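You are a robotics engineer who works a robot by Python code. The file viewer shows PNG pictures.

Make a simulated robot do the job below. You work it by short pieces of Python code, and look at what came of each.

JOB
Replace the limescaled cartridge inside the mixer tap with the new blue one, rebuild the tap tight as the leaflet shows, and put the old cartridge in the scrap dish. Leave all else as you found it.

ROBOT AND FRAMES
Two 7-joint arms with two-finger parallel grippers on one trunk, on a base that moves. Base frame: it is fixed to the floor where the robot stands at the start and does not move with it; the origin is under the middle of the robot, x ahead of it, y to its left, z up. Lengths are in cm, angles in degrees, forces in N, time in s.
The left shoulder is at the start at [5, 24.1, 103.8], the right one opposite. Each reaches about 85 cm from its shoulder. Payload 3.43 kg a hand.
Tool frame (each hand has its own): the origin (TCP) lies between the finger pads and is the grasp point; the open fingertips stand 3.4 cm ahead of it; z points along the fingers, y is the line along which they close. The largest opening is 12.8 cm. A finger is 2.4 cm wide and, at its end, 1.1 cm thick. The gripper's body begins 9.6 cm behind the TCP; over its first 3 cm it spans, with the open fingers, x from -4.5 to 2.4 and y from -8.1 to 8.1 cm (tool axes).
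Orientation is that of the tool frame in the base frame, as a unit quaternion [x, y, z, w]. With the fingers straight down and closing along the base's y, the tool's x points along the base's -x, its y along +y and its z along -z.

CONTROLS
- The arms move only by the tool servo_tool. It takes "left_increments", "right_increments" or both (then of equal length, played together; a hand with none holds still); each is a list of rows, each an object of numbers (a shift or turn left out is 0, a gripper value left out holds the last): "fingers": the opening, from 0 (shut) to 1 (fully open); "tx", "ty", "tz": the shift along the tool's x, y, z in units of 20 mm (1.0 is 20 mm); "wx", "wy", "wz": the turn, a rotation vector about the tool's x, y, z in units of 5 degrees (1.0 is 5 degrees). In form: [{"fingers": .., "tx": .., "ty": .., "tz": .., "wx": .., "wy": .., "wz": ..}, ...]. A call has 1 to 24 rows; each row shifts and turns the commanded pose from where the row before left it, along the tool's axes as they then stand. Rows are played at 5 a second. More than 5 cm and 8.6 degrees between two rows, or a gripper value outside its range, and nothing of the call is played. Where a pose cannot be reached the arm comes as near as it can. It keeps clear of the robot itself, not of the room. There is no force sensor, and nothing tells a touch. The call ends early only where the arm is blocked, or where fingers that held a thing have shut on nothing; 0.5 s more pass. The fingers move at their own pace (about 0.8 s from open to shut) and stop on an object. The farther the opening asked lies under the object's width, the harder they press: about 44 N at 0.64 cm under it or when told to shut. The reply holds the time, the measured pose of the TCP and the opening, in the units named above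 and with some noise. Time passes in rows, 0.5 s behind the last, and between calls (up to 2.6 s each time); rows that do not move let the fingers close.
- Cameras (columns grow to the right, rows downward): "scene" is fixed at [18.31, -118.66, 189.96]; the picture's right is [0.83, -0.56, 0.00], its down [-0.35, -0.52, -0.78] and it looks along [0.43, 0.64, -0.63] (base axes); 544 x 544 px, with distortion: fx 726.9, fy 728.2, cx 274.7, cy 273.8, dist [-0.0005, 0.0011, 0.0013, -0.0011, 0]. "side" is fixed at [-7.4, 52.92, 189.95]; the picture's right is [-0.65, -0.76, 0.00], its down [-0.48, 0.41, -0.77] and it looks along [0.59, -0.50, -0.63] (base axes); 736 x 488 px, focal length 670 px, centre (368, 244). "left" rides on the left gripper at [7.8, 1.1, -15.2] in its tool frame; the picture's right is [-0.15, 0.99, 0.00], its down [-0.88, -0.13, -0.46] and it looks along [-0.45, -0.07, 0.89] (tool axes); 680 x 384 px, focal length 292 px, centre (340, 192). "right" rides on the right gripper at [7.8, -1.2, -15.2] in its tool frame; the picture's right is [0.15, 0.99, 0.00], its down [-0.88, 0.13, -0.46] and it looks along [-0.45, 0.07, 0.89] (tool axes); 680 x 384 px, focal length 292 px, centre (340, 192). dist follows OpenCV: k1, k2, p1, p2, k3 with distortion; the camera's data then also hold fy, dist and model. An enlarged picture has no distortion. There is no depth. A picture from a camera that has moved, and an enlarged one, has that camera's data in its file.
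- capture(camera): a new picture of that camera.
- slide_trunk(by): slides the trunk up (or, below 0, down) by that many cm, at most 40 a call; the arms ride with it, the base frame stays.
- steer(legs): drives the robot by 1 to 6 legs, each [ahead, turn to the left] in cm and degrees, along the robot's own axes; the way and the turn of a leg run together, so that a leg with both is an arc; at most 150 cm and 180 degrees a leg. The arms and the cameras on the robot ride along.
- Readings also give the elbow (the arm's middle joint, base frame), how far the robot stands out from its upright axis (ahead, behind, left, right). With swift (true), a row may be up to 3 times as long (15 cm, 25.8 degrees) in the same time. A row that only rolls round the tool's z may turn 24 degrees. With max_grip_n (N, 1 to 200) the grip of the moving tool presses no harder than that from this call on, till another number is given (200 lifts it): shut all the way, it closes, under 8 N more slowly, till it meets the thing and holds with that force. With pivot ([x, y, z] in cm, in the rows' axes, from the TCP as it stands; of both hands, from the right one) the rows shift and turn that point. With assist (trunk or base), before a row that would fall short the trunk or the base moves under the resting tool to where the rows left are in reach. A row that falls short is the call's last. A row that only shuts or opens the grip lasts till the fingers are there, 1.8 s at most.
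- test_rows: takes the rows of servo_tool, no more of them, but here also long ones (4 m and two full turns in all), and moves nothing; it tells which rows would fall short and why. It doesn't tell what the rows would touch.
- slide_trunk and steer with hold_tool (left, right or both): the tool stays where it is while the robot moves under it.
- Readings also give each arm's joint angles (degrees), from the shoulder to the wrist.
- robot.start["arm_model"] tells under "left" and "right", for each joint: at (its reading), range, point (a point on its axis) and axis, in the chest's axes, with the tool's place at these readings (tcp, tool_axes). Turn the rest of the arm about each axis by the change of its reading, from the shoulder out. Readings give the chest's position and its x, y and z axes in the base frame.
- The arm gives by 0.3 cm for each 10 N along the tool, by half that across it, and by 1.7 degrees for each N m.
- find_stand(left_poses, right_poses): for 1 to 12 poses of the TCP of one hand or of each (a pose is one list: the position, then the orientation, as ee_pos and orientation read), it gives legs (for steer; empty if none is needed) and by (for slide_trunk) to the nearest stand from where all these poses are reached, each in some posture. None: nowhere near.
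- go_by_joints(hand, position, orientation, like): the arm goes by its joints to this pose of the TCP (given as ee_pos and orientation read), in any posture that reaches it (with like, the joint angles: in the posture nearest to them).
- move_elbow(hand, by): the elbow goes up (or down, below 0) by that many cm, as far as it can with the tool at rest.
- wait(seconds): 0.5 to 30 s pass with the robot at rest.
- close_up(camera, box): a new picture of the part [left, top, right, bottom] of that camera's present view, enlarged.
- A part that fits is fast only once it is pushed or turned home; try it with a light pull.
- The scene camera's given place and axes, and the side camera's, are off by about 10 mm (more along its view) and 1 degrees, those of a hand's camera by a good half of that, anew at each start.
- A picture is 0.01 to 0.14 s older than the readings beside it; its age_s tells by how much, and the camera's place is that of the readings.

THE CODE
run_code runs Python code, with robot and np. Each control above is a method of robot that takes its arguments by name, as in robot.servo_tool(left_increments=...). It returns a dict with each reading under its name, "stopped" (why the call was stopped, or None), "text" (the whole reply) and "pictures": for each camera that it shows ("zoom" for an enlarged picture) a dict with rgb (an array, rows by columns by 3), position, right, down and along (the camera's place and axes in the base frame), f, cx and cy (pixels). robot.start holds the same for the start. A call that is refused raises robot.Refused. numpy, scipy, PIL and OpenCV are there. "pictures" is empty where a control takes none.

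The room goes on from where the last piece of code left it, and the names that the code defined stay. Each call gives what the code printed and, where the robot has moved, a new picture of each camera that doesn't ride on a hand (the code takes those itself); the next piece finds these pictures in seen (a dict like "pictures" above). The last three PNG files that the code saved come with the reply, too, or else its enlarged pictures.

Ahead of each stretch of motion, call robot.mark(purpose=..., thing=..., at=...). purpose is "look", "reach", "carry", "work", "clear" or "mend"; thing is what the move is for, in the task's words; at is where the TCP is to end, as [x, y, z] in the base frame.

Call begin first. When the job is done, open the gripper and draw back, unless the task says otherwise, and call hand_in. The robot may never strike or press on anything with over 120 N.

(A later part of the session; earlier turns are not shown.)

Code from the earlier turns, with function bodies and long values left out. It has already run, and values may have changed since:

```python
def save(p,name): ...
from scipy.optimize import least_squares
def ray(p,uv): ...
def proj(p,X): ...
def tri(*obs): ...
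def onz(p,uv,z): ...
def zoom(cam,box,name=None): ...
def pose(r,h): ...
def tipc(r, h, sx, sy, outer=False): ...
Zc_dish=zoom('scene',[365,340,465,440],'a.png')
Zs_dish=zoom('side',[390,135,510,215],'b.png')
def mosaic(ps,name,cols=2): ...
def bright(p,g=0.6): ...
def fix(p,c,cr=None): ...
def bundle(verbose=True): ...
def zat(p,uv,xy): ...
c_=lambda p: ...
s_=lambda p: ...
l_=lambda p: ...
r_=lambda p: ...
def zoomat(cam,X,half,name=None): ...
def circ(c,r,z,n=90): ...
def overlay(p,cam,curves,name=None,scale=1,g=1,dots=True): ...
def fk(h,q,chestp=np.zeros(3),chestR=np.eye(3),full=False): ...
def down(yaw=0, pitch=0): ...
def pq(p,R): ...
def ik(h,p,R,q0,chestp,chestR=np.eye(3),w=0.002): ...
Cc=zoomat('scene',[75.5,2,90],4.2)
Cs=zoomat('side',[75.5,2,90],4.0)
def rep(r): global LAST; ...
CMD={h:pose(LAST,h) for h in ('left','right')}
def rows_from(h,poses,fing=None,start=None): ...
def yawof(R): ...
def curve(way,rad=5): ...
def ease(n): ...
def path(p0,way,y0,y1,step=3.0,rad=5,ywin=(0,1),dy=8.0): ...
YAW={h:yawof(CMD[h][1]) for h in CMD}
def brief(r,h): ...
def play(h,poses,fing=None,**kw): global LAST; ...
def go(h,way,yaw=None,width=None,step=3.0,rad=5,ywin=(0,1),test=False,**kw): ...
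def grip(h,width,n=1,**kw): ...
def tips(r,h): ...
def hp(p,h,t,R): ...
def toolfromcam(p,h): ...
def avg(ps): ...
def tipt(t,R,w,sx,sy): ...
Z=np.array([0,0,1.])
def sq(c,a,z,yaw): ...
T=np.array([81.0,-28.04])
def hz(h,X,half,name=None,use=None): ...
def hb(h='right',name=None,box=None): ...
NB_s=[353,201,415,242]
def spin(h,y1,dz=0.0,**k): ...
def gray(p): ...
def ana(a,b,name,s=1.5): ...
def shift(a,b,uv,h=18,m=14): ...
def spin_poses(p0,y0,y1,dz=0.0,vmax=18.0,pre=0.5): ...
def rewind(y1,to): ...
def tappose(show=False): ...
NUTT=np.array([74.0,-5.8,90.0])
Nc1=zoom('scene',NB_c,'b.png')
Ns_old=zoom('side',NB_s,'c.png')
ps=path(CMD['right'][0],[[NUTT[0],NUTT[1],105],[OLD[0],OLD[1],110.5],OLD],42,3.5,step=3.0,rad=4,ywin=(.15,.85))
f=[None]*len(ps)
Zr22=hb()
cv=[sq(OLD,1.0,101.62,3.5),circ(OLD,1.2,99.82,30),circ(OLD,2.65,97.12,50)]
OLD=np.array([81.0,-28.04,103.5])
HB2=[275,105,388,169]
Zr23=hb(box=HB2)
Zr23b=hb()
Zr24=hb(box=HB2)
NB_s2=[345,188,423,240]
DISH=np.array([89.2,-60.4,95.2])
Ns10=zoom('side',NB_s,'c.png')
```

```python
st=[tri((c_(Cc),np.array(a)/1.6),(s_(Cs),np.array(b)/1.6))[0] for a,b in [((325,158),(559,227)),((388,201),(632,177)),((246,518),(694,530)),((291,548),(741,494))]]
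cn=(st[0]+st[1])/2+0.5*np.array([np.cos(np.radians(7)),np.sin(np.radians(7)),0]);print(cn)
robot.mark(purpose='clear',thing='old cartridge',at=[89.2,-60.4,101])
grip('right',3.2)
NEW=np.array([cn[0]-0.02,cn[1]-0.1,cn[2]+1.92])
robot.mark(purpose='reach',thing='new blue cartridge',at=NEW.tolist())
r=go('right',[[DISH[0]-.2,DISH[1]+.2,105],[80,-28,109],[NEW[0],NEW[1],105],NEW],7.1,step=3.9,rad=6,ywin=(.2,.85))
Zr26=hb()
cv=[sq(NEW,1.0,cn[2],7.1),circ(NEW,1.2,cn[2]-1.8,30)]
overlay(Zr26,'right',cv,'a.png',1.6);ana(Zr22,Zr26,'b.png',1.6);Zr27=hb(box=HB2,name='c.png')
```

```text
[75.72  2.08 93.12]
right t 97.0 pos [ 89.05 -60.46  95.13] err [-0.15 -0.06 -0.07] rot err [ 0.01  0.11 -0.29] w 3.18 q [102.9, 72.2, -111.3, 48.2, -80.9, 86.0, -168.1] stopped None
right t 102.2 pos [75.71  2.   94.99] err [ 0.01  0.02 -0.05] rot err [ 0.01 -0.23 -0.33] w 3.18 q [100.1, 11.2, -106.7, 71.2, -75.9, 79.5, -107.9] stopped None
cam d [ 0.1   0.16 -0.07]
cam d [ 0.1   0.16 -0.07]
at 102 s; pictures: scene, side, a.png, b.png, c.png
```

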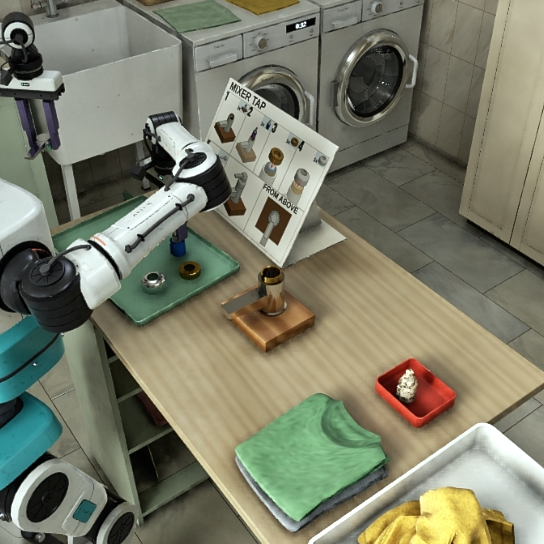

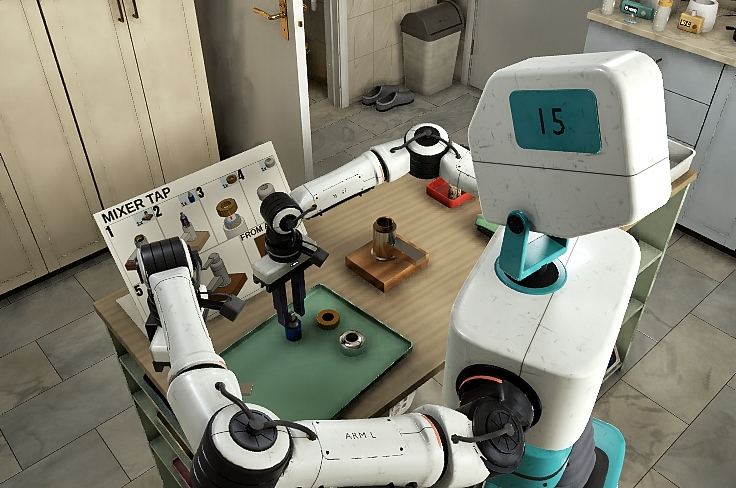

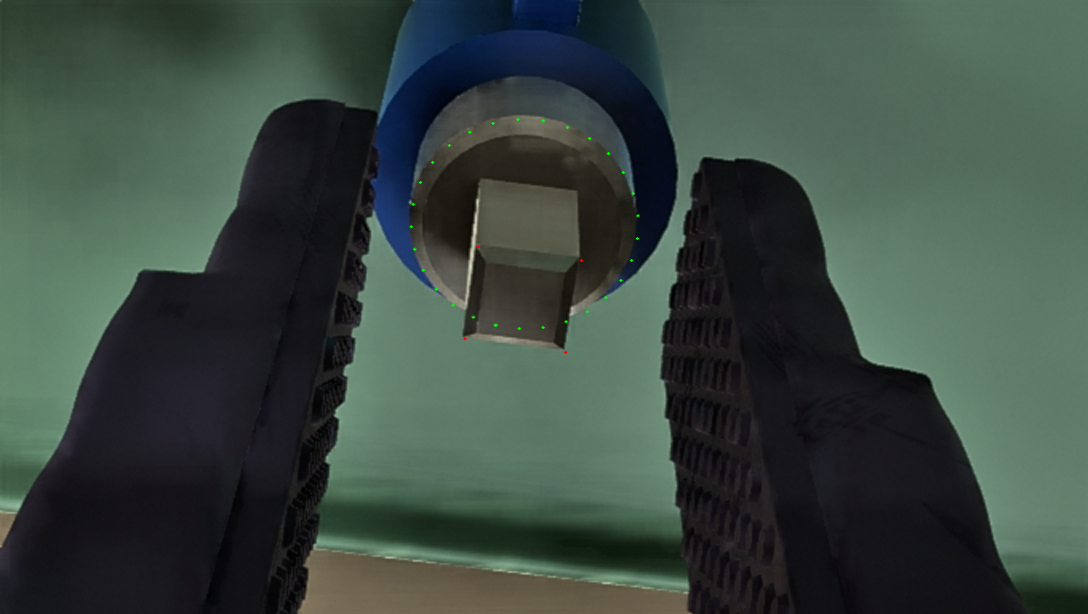

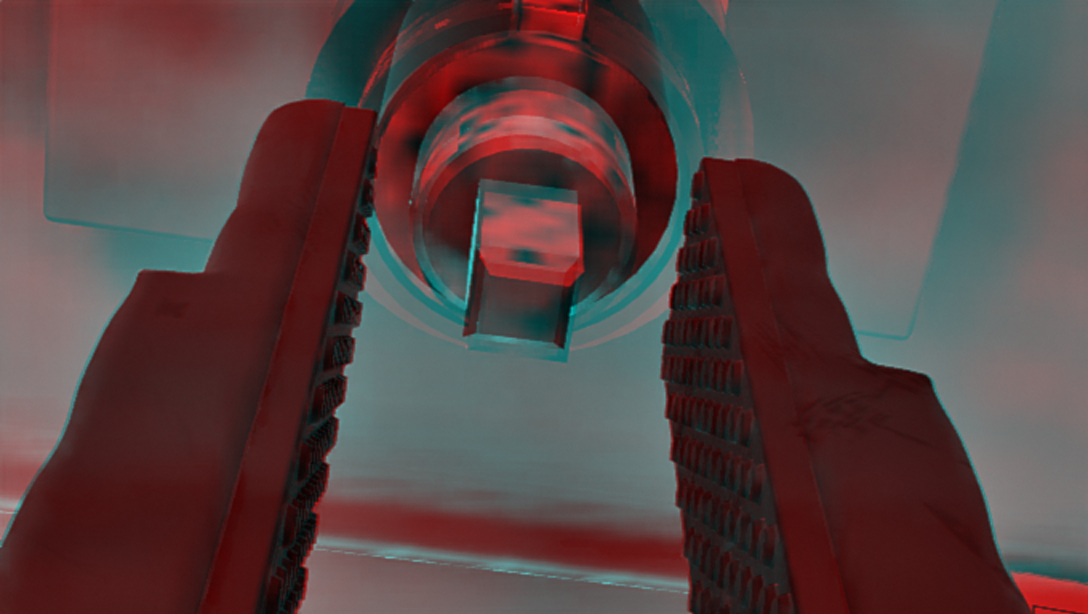

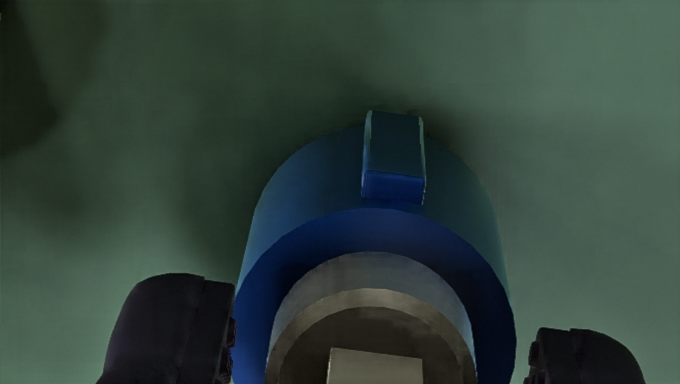

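```python
r=grip('right',0)
Zr28=hb(box=HB2)
PRE=np.array([81.07,-28.12,107.35])
robot.mark(purpose='carry',thing='new blue cartridge',at=[81.05,-28.08,103.5])
r=go('right',[[NEW[0],NEW[1],108],[PRE[0],PRE[1],112.5],PRE],3.5,step=2.8,rad=5,ywin=(.15,.8))
Zr29=hb(box=HB2)
Ns11=zoom('side',NB_s2,'b.png')
mosaic([Zr24,Zr29],'a.png',1)
```

```text
right t 103.0 pos [75.73  2.   95.  ] err [ 0.03  0.02 -0.04] rot err [ 0.01 -0.23 -0.33] w 0.88 q [100.1, 11.2, -106.7, 71.1, -75.9, 79.5, -107.9] stopped None
cam d [ 0.12  0.17 -0.06]
right t 107.2 pos [ 81.15 -27.84 107.3 ] err [ 0.08  0.28 -0.05] rot err [-0.11 -0.12  0.05] w 0.88 q [117.2, 58.0, -105.3, 92.9, -75.5, 97.2, -127.9] stopped None
cam d [ 0.2   0.2  -0.02]
at 107 s; pictures: scene, side, b.png, a.png
```

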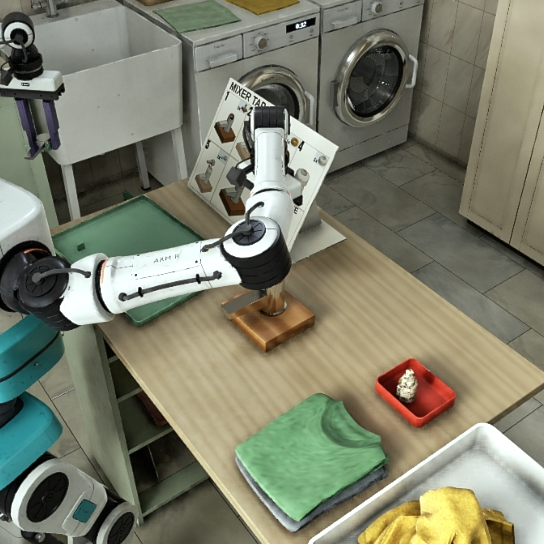

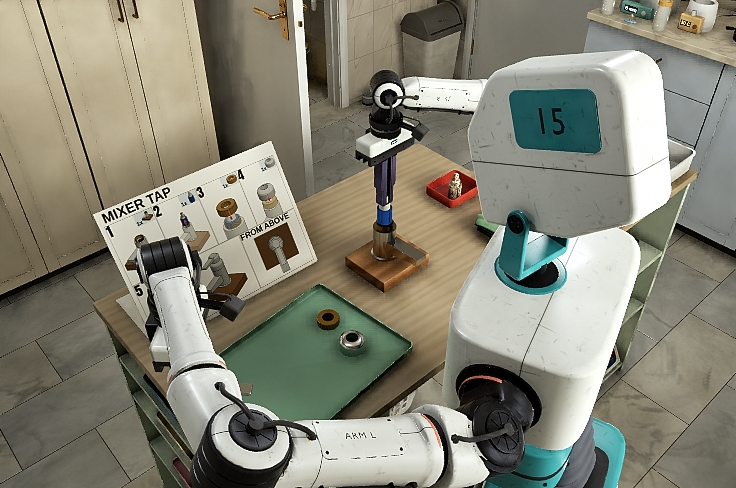

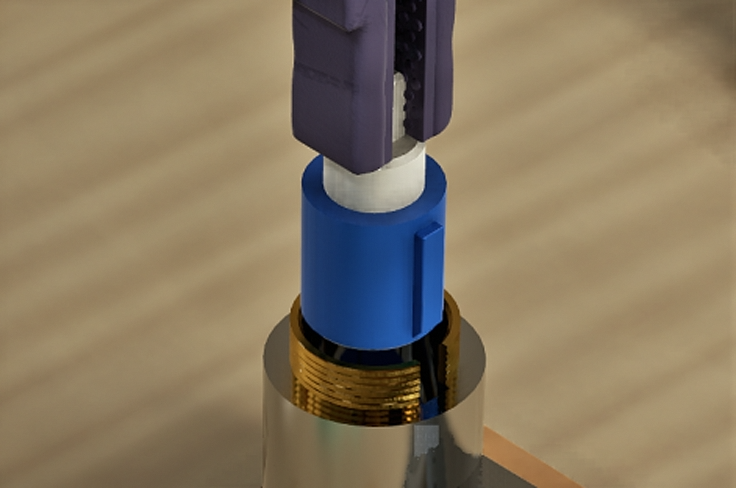

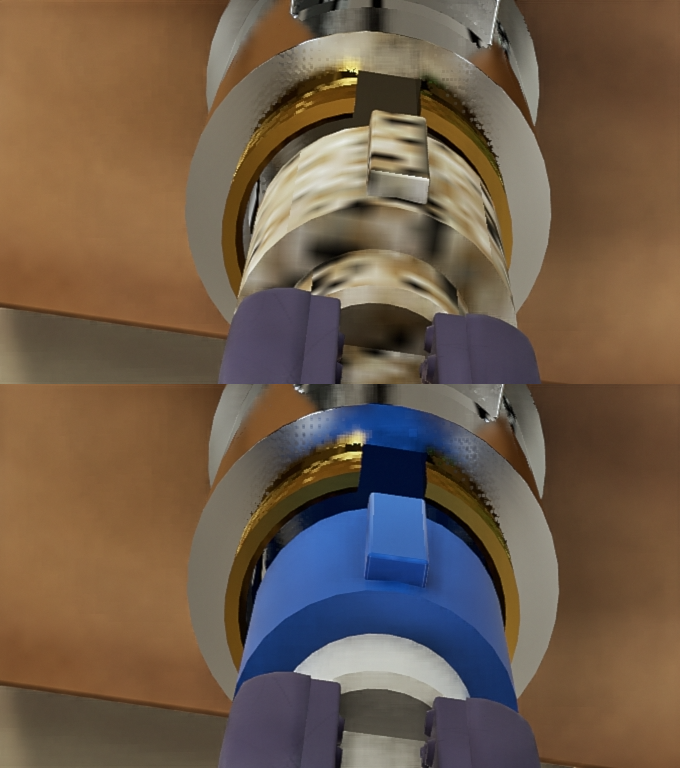

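```python
from scipy.ndimage import map_coordinates,gaussian_filter
def fitcirc(p,cam,c,r,z,arcs,free='xy',win=(14,7,4)):
    q=fix(p,cam);im=gaussian_filter(np.asarray(p['rgb']).astype(float),(1,1,0))
    a=np.radians(np.concatenate([np.arange(s,e,2.) for s,e in arcs]));v=dict(x=c[0],y=c[1],r=r,z=z)
    def pt(v,a): return proj(q,np.stack([v['x']+v['r']*np.cos(a),v['y']+v['r']*np.sin(a),np.full(len(a),v['z'])],1))
    for w in win:
        uv=pt(v,a);t=pt(v,a+1e-3)-uv;n=np.stack([t[:,1],-t[:,0]],1);n/=np.linalg.norm(n,axis=1)[:,None]
        s=np.arange(-w,w+.01,.25);G=uv[:,None]+n[:,None]*s[None,:,None]-.5
        I=np.stack([map_coordinates(im[...,k],[G[...,1],G[...,0]],order=3,mode='nearest') for k in range(3)],-1)
        g=np.linalg.norm(np.gradient(I,axis=1),axis=-1);e=uv+n*s[g.argmax(1)][:,None]
        f=lambda x:((pt({**v,**dict(zip(free,x))},a)-e)*n).sum(1)
        o=least_squares(f,[v[k] for k in free],loss='cauchy');v.update(zip(free,o.x))
    return np.array([v[k] for k in 'xyzr']),round(float(np.median(np.abs(o.fun))),2)
arc=[(85,165),(195,290)]
print('side ring',fitcirc(Ns10,'side',T,2.67,97.12,[(20,250)],'xyr'),fitcirc(Nc1,'scene',T,2.67,97.12,[(120,350)],'xyr'))
print('collar',fitcirc(Ns10,'side',T,2.03,98.3,[(-125,45)],'zr',(5,3)))
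A=fitcirc(Zr23,'right',OLD,2.67,97.12,arc,'xyr');print('seated ring',A,A[0][:2]-OLD[:2])
A=fitcirc(Zr23,'right',OLD,1.73,98.6,[(110,165),(200,245)],'xy',(6,3));print('seated cart top',A,A[0][:2]-OLD[:2])
B=fitcirc(Zr29,'right',PRE[:2]+[-.1,-.15],2.67,97.12,arc,'xyr');print('now ring',B,B[0][:2]-PRE[:2])
Ct=fitcirc(Zr29,'right',PRE,1.73,PRE[2]-4.9,[(110,165),(200,245)],'xy',(8,4));print('cart top',Ct,Ct[0][:2]-PRE[:2])
Cb=fitcirc(Zr29,'right',PRE,1.73,PRE[2]-8.5,[(125,168),(200,250)],'xy',(8,4));print('cart bottom',Cb,Cb[0][:2]-PRE[:2])
overlay(Zr29,'right',[circ(x[0],x[0][3],x[0][2],60) for x in(B,Ct,Cb)]+[circ(B[0],1.73,PRE[2]-8.5,60)],'a.png',1.8)
Sb=fitcirc(Ns11,'side',T,1.73,98.8,[(70,200)],'xy',(8,4));print('side bottom',Sb)
overlay(Ns11,'side',[circ(T,1.73,98.8,50),circ(Sb[0],1.73,98.8,50),circ(T,2.03,98.3,50)],'b.png',1.6);
```

```text
side ring (array([ 81.07, -28.03,  97.12,   2.7 ]), 0.25) (array([ 81.04, -28.01,  97.12,   2.69]), 0.24)
collar (array([ 81.  , -28.04,  98.4 ,   1.99]), 0.69)
seated ring (array([ 81.01, -28.05,  97.12,   2.68]), 0.25) [ 0.01 -0.01]
seated cart top (array([ 80.93, -28.06,  98.6 ,   1.73]), 0.54) [-0.07 -0.02]
now ring (array([ 80.98, -28.22,  97.12,   2.7 ]), 0.26) [-0.09 -0.1 ]
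cart top (array([ 81.01, -28.13, 102.45,   1.73]), 0.32) [-0.06 -0.01]
cart bottom (array([ 81.  , -28.14,  98.85,   1.73]), 0.19) [-0.07 -0.02]
side bottom (array([ 81.  , -27.86,  98.8 ,   1.73]), 0.62)
at 107 s; pictures: a.png, b.png
```

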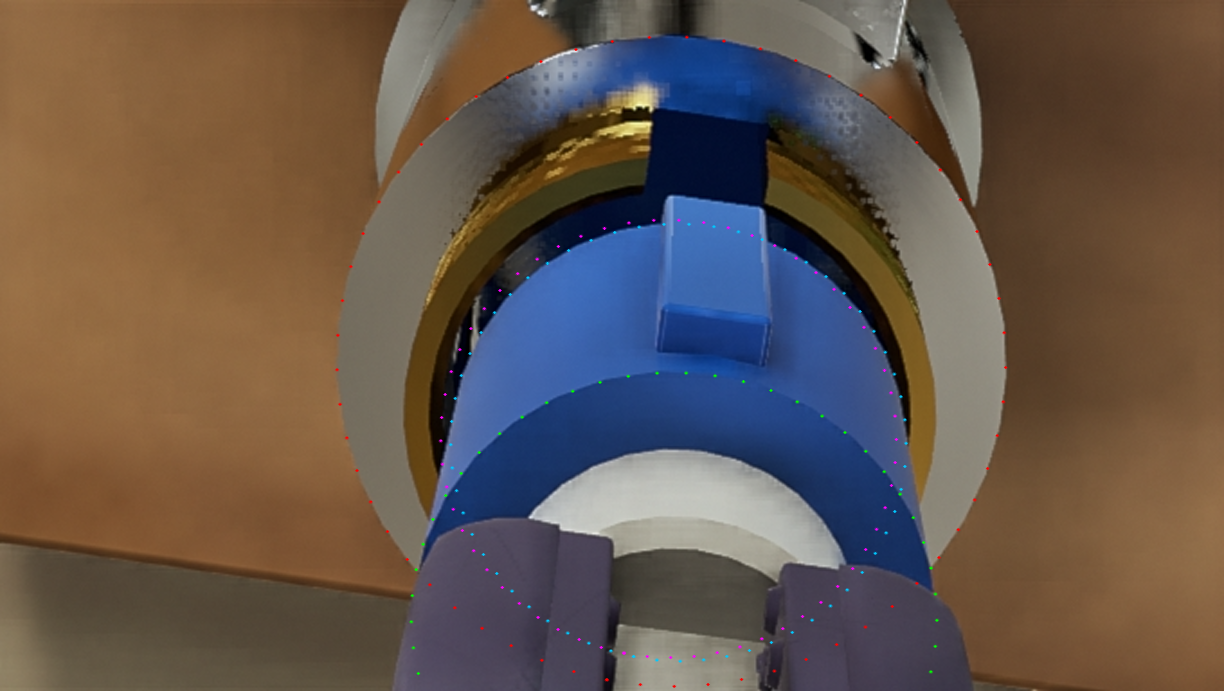

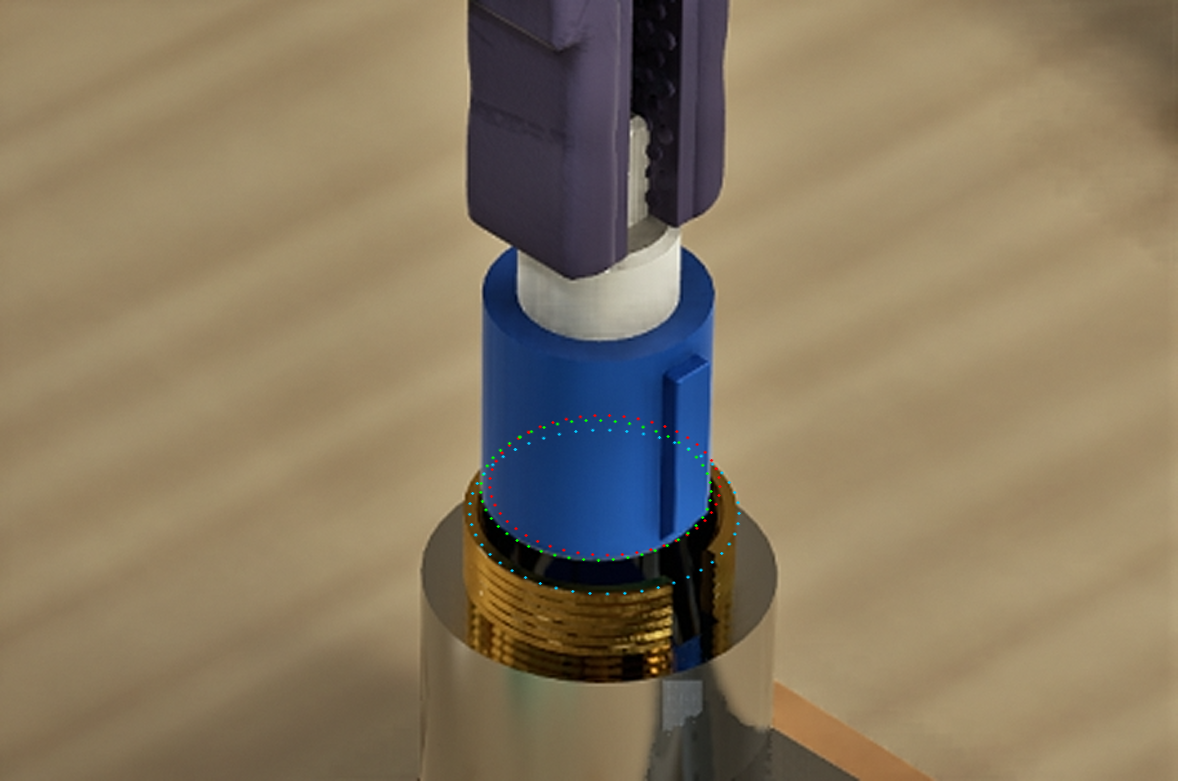

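```python
IN=np.array([81.05,-28.2,0])
robot.mark(purpose='work',thing='new blue cartridge',at=[81.05,-28.2,103.5])
r=play('right',[(IN+Z*z,down(3.5)) for z in(107.25,107.05,106.8,106.45)])
Zr30=hb(box=HB2);e=(r['right_ee_pos'][2]+Zr30['raw'][0][2])/2-106.45;print(e)
if e<0.16:
    r=play('right',[(IN+Z*z+np.array([0,dy,0]),down(3.5)) for z,dy in((106,0),(105.3,.02),(104.6,.04),(104.0,.06),(103.6,.08),(103.25,.08),(103.0,.08))])
Zr31=hb(box=HB2);mosaic([Zr23,Zr31],'a.png',1)
Ns12=zoom('side',NB_s,'b.png');ana(Ns_old,Ns12,'c.png')
```

```text
right t 108.3 pos [ 81.07 -28.11 106.36] err [ 0.02  0.09 -0.09] rot err [ 0.35 -0.1  -0.06] w 0.88 q [116.6, 58.8, -105.5, 93.9, -76.0, 96.2, -127.8] stopped None
cam d [0.03 0.1  0.2 ]
0.056463443245931444
right t 109.9 pos [ 81.06 -28.05 103.41] err [0.01 0.07 0.41] rot err [ 0.01 -0.23 -0.06] w 0.88 q [113.1, 59.6, -106.2, 95.6, -78.3, 92.7, -127.2] stopped None
cam d [-0.04  0.15  0.42]
at 110 s; pictures: scene, side, a.png, b.png, c.png
```

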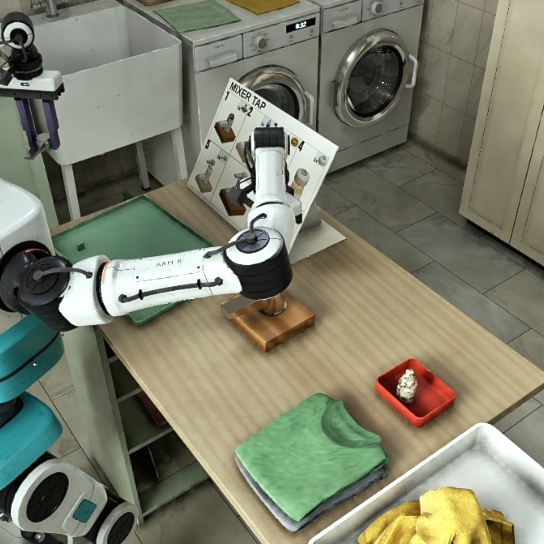

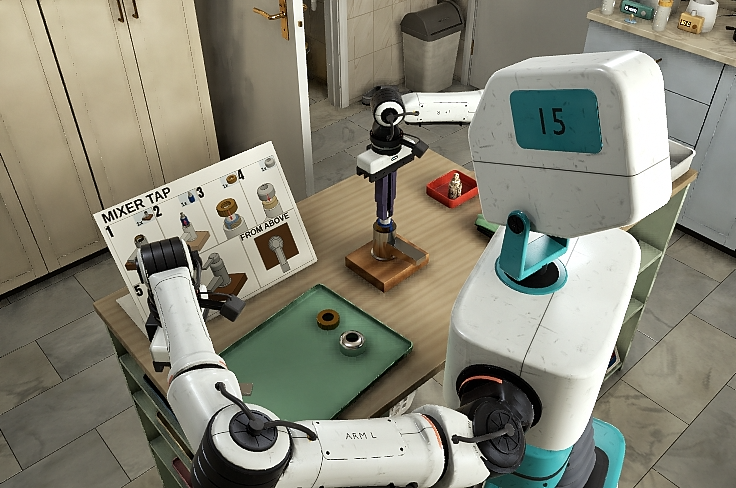

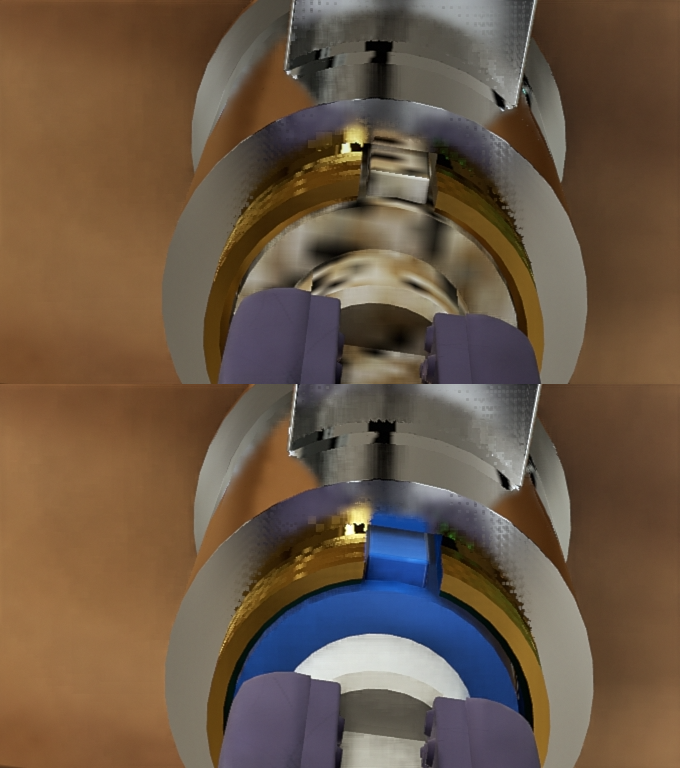

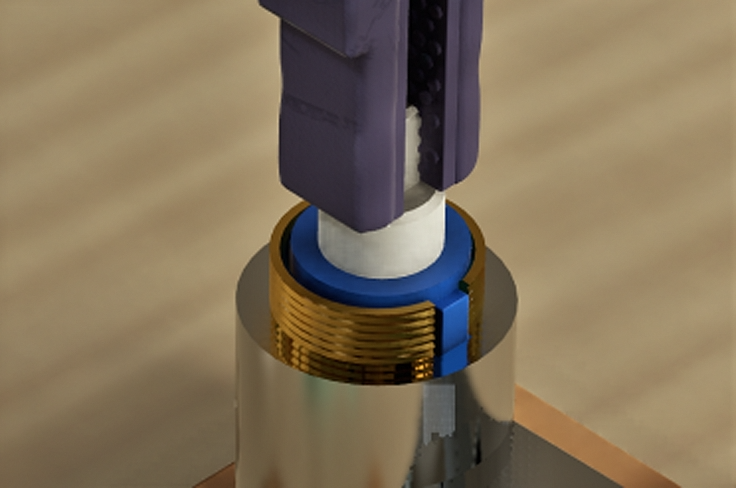

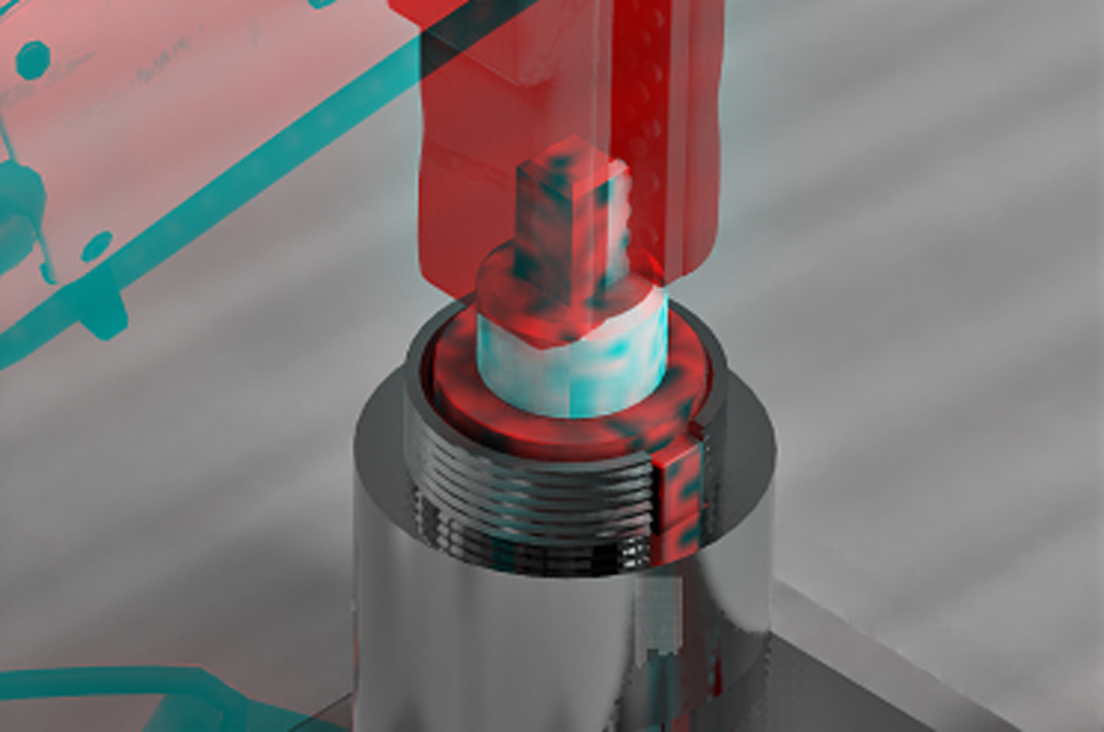

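```python
IN2=np.array([81.05,-28.08,0])
r=play('right',[(IN2+Z*z,down(3.5)) for z in(102.75,102.6)])
Zr32=hb(box=HB2);Ns13=zoom('side',NB_s)
r=play('right',[(IN2+Z*z,down(3.5)) for z in(103.1,103.45,103.58)])
Zr33=hb(box=HB2);Ns14=zoom('side',NB_s)
for a,b in((Ns12,Ns13),(Ns13,Ns14)): print('neck',shift(a,b,(335,258),h=22),shift(a,b,(432,258),h=20),'finger',shift(a,b,(284,180),h=16),'body',shift(a,b,(500,262)))
mosaic([Zr32,Zr33],'a.png',1);ana(Ns13,Ns14,'c.png')
```

```text
right t 110.5 pos [ 81.04 -28.04 103.4 ] err [-0.01  0.04  0.8 ] rot err [ 0.01 -0.34 -0.06] w 0.88 q [113.0, 59.6, -106.1, 95.6, -78.4, 92.6, -127.2] stopped None
cam d [-0.13 -0.    0.8 ]
right t 111.4 pos [ 80.93 -28.07 103.58] err [-0.12  0.01  0.  ] rot err [ 0.12 -0.11 -0.06] w 0.88 q [113.2, 59.6, -105.8, 95.5, -78.1, 93.1, -127.1] stopped None
cam d [-0.18  0.13  0.03]
neck [-0.35  0.55  1.  ] [0.25 0.45 1.  ] finger [-0.15  0.55  1.  ] body [0.45 0.55 1.  ]
neck [-0.65 -6.15  0.99] [-0.55 -5.85  1.  ] finger [-0.65 -5.75  1.  ] body [0.45 0.55 1.  ]
at 111 s; pictures: scene, side, a.png, c.png
```

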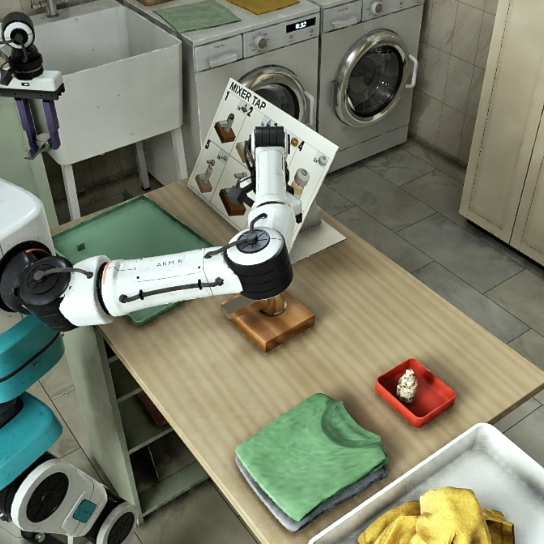

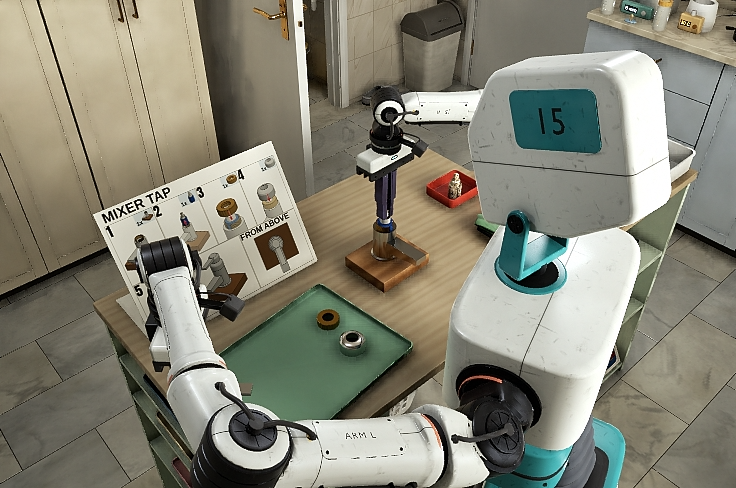

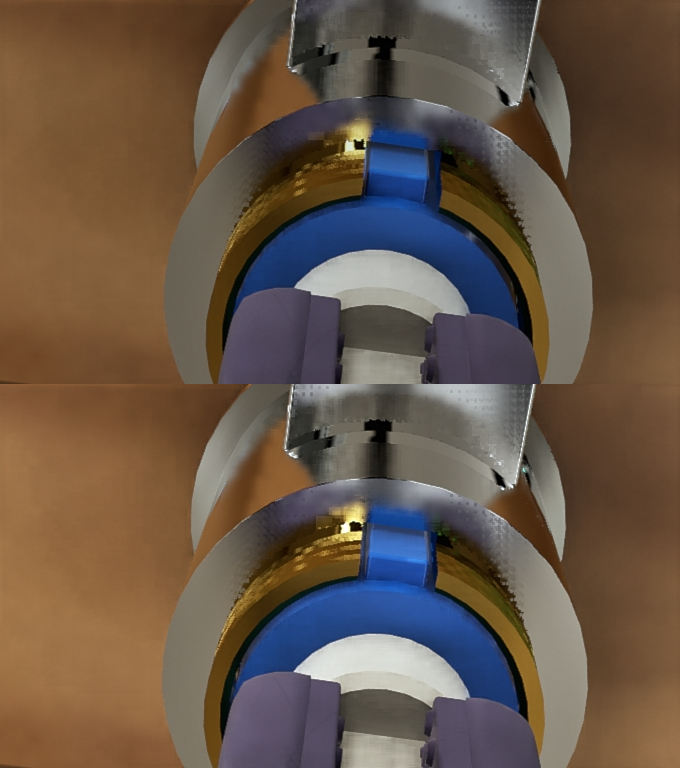

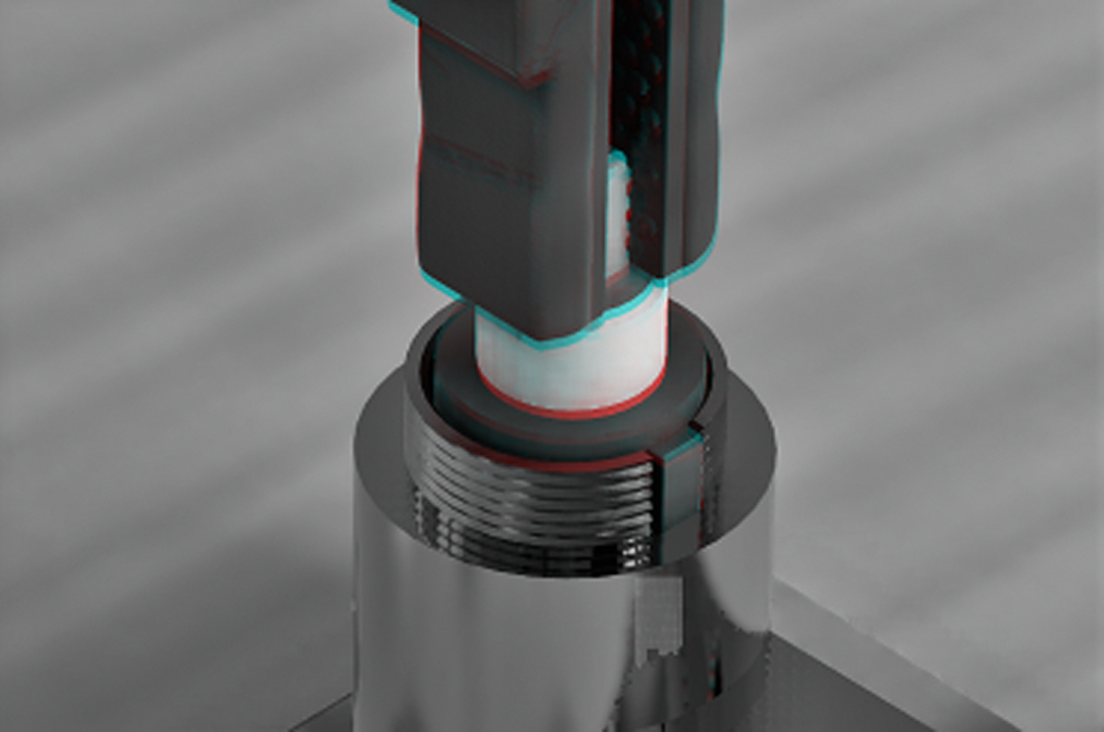

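```python
for n,p in (('old',Ns_old),('new14N',Ns12),('new27N',Ns13),('pulled',Ns14)):
    print(n,fitcirc(p,'side',[81.05,-28.03],1.2,98.6,[(75,200)],'xy',(7,4)))
def offs(p,zc):
    B=fitcirc(p,'right',CMD['right'][0],2.69,97.12,arc,'xyr');Ct=fitcirc(p,'right',CMD['right'][0][:2]-[.06,.01],1.73,zc,[(110,165),(200,245)],'xy',(8,4));return B,Ct
robot.mark(purpose='work',thing='new blue cartridge',at=[81.05,-28.1,103.4])
UP=np.array([81.1,-28.16,107.15])
r=go('right',[UP],step=1.1)
Zr34=hb(box=HB2,name='a.png');Ns15=zoom('side',NB_s2,'b.png')
B=fitcirc(Zr34,'right',UP[:2]+[-.05,-.02],2.69,97.12,arc,'xyr');Cb=fitcirc(Zr34,'right',UP[:2]-[.06,.02],1.73,UP[2]-8.5,[(125,168),(200,250)],'xy',(6,4));print(B,Cb,'bore-cart',B[0][:2]-Cb[0][:2])
```

```text
old (array([ 80.94, -27.94,  98.6 ,   1.2 ]), 0.66)
new14N (array([ 80.93, -28.  ,  98.6 ,   1.2 ]), 0.12)
new27N (array([ 80.92, -27.98,  98.6 ,   1.2 ]), 0.09)
pulled (array([ 81.06, -28.09,  98.6 ,   1.2 ]), 0.07)
right t 112.9 pos [ 81.11 -28.12 107.17] err [0.01 0.04 0.02] rot err [ 0.12 -0.11  0.05] w 0.88 q [117.6, 58.3, -105.9, 93.2, -75.3, 96.9, -128.0] stopped None
cam d [0.02 0.12 0.02]
(array([ 81.04, -28.12,  97.12,   2.69]), 0.26) (array([ 81.03, -28.18,  98.65,   1.73]), 0.24) bore-cart [0.02 0.06]
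at 113 s; pictures: scene, side, a.png, b.png
```

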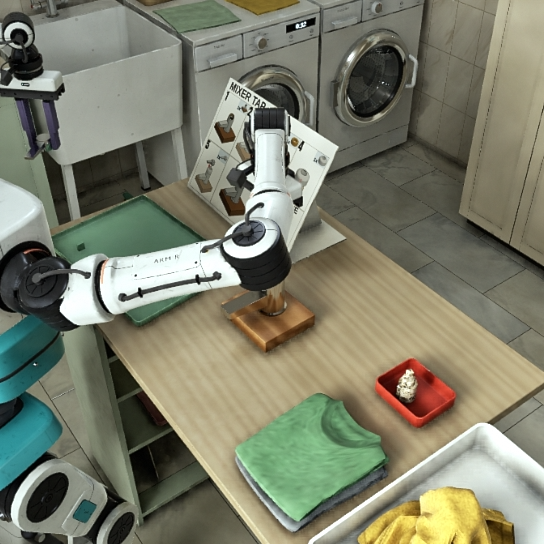

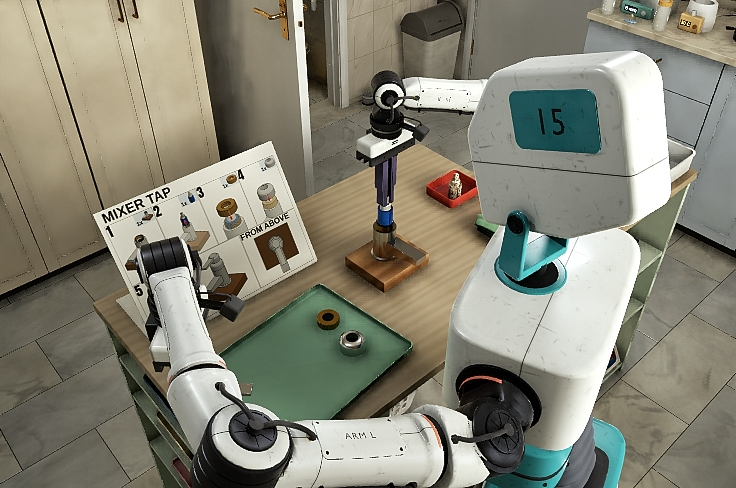

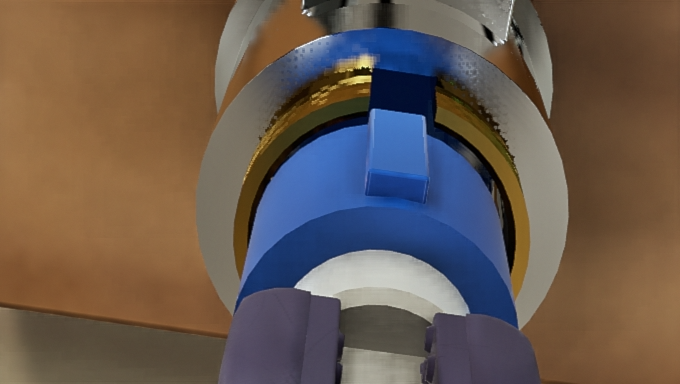

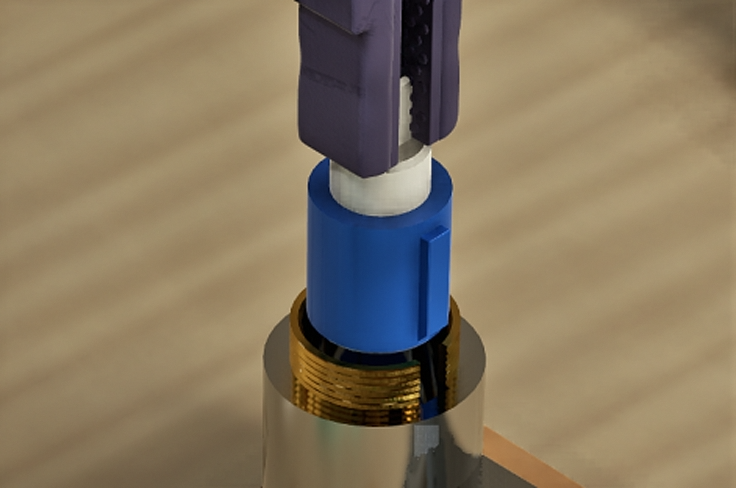

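```python
IN=np.array([81.11,-28.10,0])
r=play('right',[(IN+Z*z,down(3.5)) for z in(107.08,106.9,106.7,106.45)])
Zr30=hb(box=HB2);e=(r['right_ee_pos'][2]+Zr30['raw'][0][2])/2-106.45;print(e)
B,Ct=offs(Zr30,106.45-4.9);d=B[0][:2]-Ct[0][:2];print('bore-cart',d)
if e<0.16:
    IN=IN+np.r_[np.clip(d,-.05,.05),0]
    r=play('right',[(IN+Z*z,down(3.5)) for z in(106,105.3,104.6,104.0,103.65,103.4,103.1,102.8)])
Zr35=hb(box=HB2);mosaic([Zr23,Zr35],'a.png',1)
Ns16=zoom('side',NB_s,'b.png');ana(Ns_old,Ns16,'c.png')
print(fitcirc(Ns16,'side',[81.05,-28.03],1.2,98.6,[(75,200)],'xy',(7,4)))
```

```text
right t 114.0 pos [ 81.07 -28.12 106.48] err [-0.04 -0.02  0.03] rot err [ 0.11  0.   -0.06] w 0.88 q [116.9, 58.4, -106.1, 93.5, -75.8, 96.1, -127.9] stopped None
cam d [-0.1   0.01 -0.03]
-0.000883324607002578
bore-cart [-0.03  0.04]
right t 115.8 pos [ 81.05 -27.96 103.41] err [-0.03  0.1   0.61] rot err [ 0.12 -0.34 -0.06] w 0.88 q [113.6, 59.4, -106.8, 95.5, -78.0, 92.5, -127.2] stopped None
cam d [-0.12  0.09  0.64]
(array([ 80.93, -27.9 ,  98.6 ,   1.2 ]), 0.09)
at 116 s; pictures: scene, side, a.png, b.png, c.png
```

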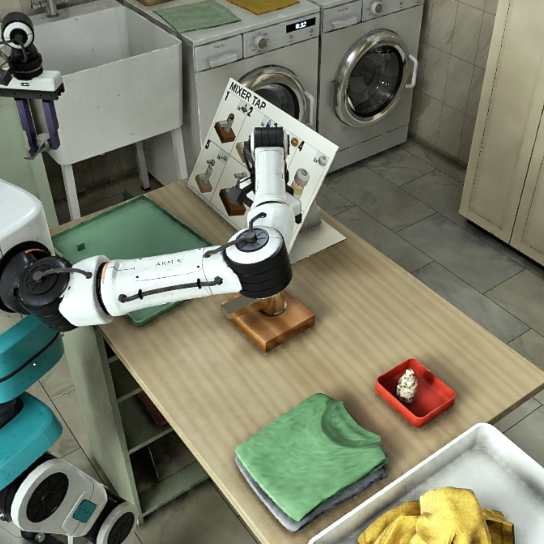

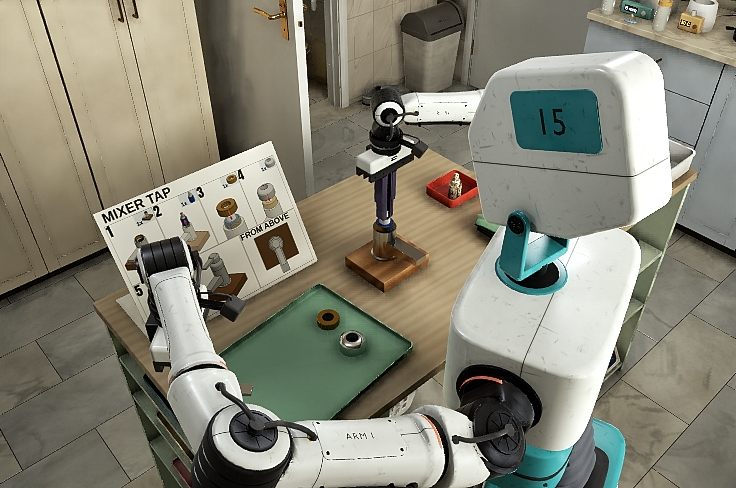

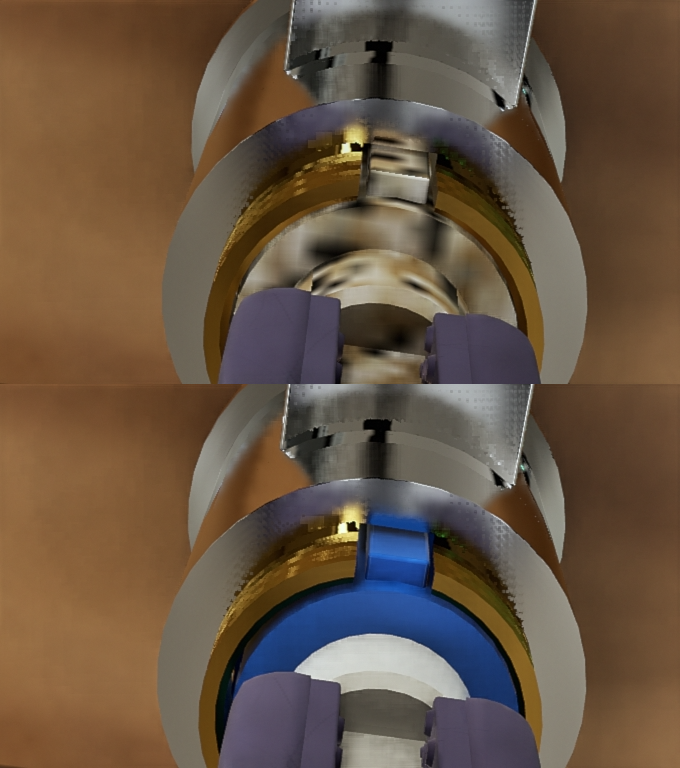

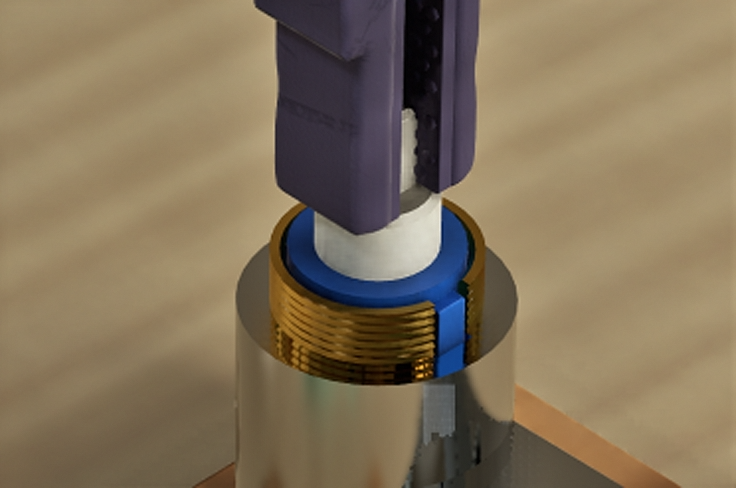

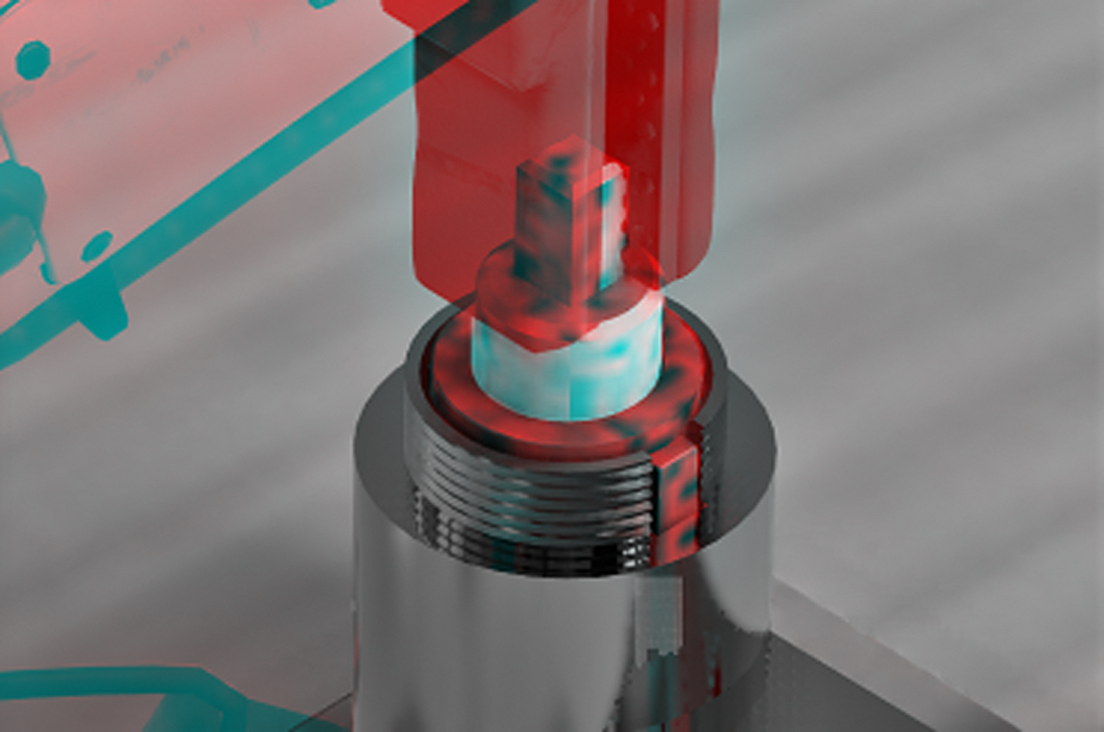

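```python
print(IN)
r=play('right',[(IN+Z*z+np.array([dx,dy,0]),down(3.5)) for z,dx,dy in((102.5,0,0),(102.3,0,0),(102.3,0,0),(102.8,0,0),(103.25,.02,-.03),(103.4,.03,-.055))])
Zr36=hb(box=HB2);mosaic([Zr35,Zr36],'a.png',1)
Ns17=zoom('side',NB_s,'b.png');ana(Ns_old,Ns17,'c.png')
print(fitcirc(Ns17,'side',[81.05,-28.03],1.2,98.6,[(75,200)],'xy',(7,4)))
print(shift(Zr35,Zr36,(290,70)),shift(Zr35,Zr36,(510,105)))
```

```text
[ 81.08 -28.06   0.  ]
right t 117.3 pos [ 81.19 -27.9  103.44] err [0.08 0.22 0.04] rot err [ 0.    0.   -0.06] w 0.88 q [113.4, 59.4, -106.4, 95.2, -77.9, 92.8, -127.4] stopped None
cam d [-0.08  0.25  0.09]
(array([ 81.04, -27.94,  98.6 ,   1.2 ]), 0.13)
[ 1.65 -5.95  0.95] [ 3.35 -4.65  0.97]
at 117 s; pictures: scene, side, a.png, b.png, c.png
```

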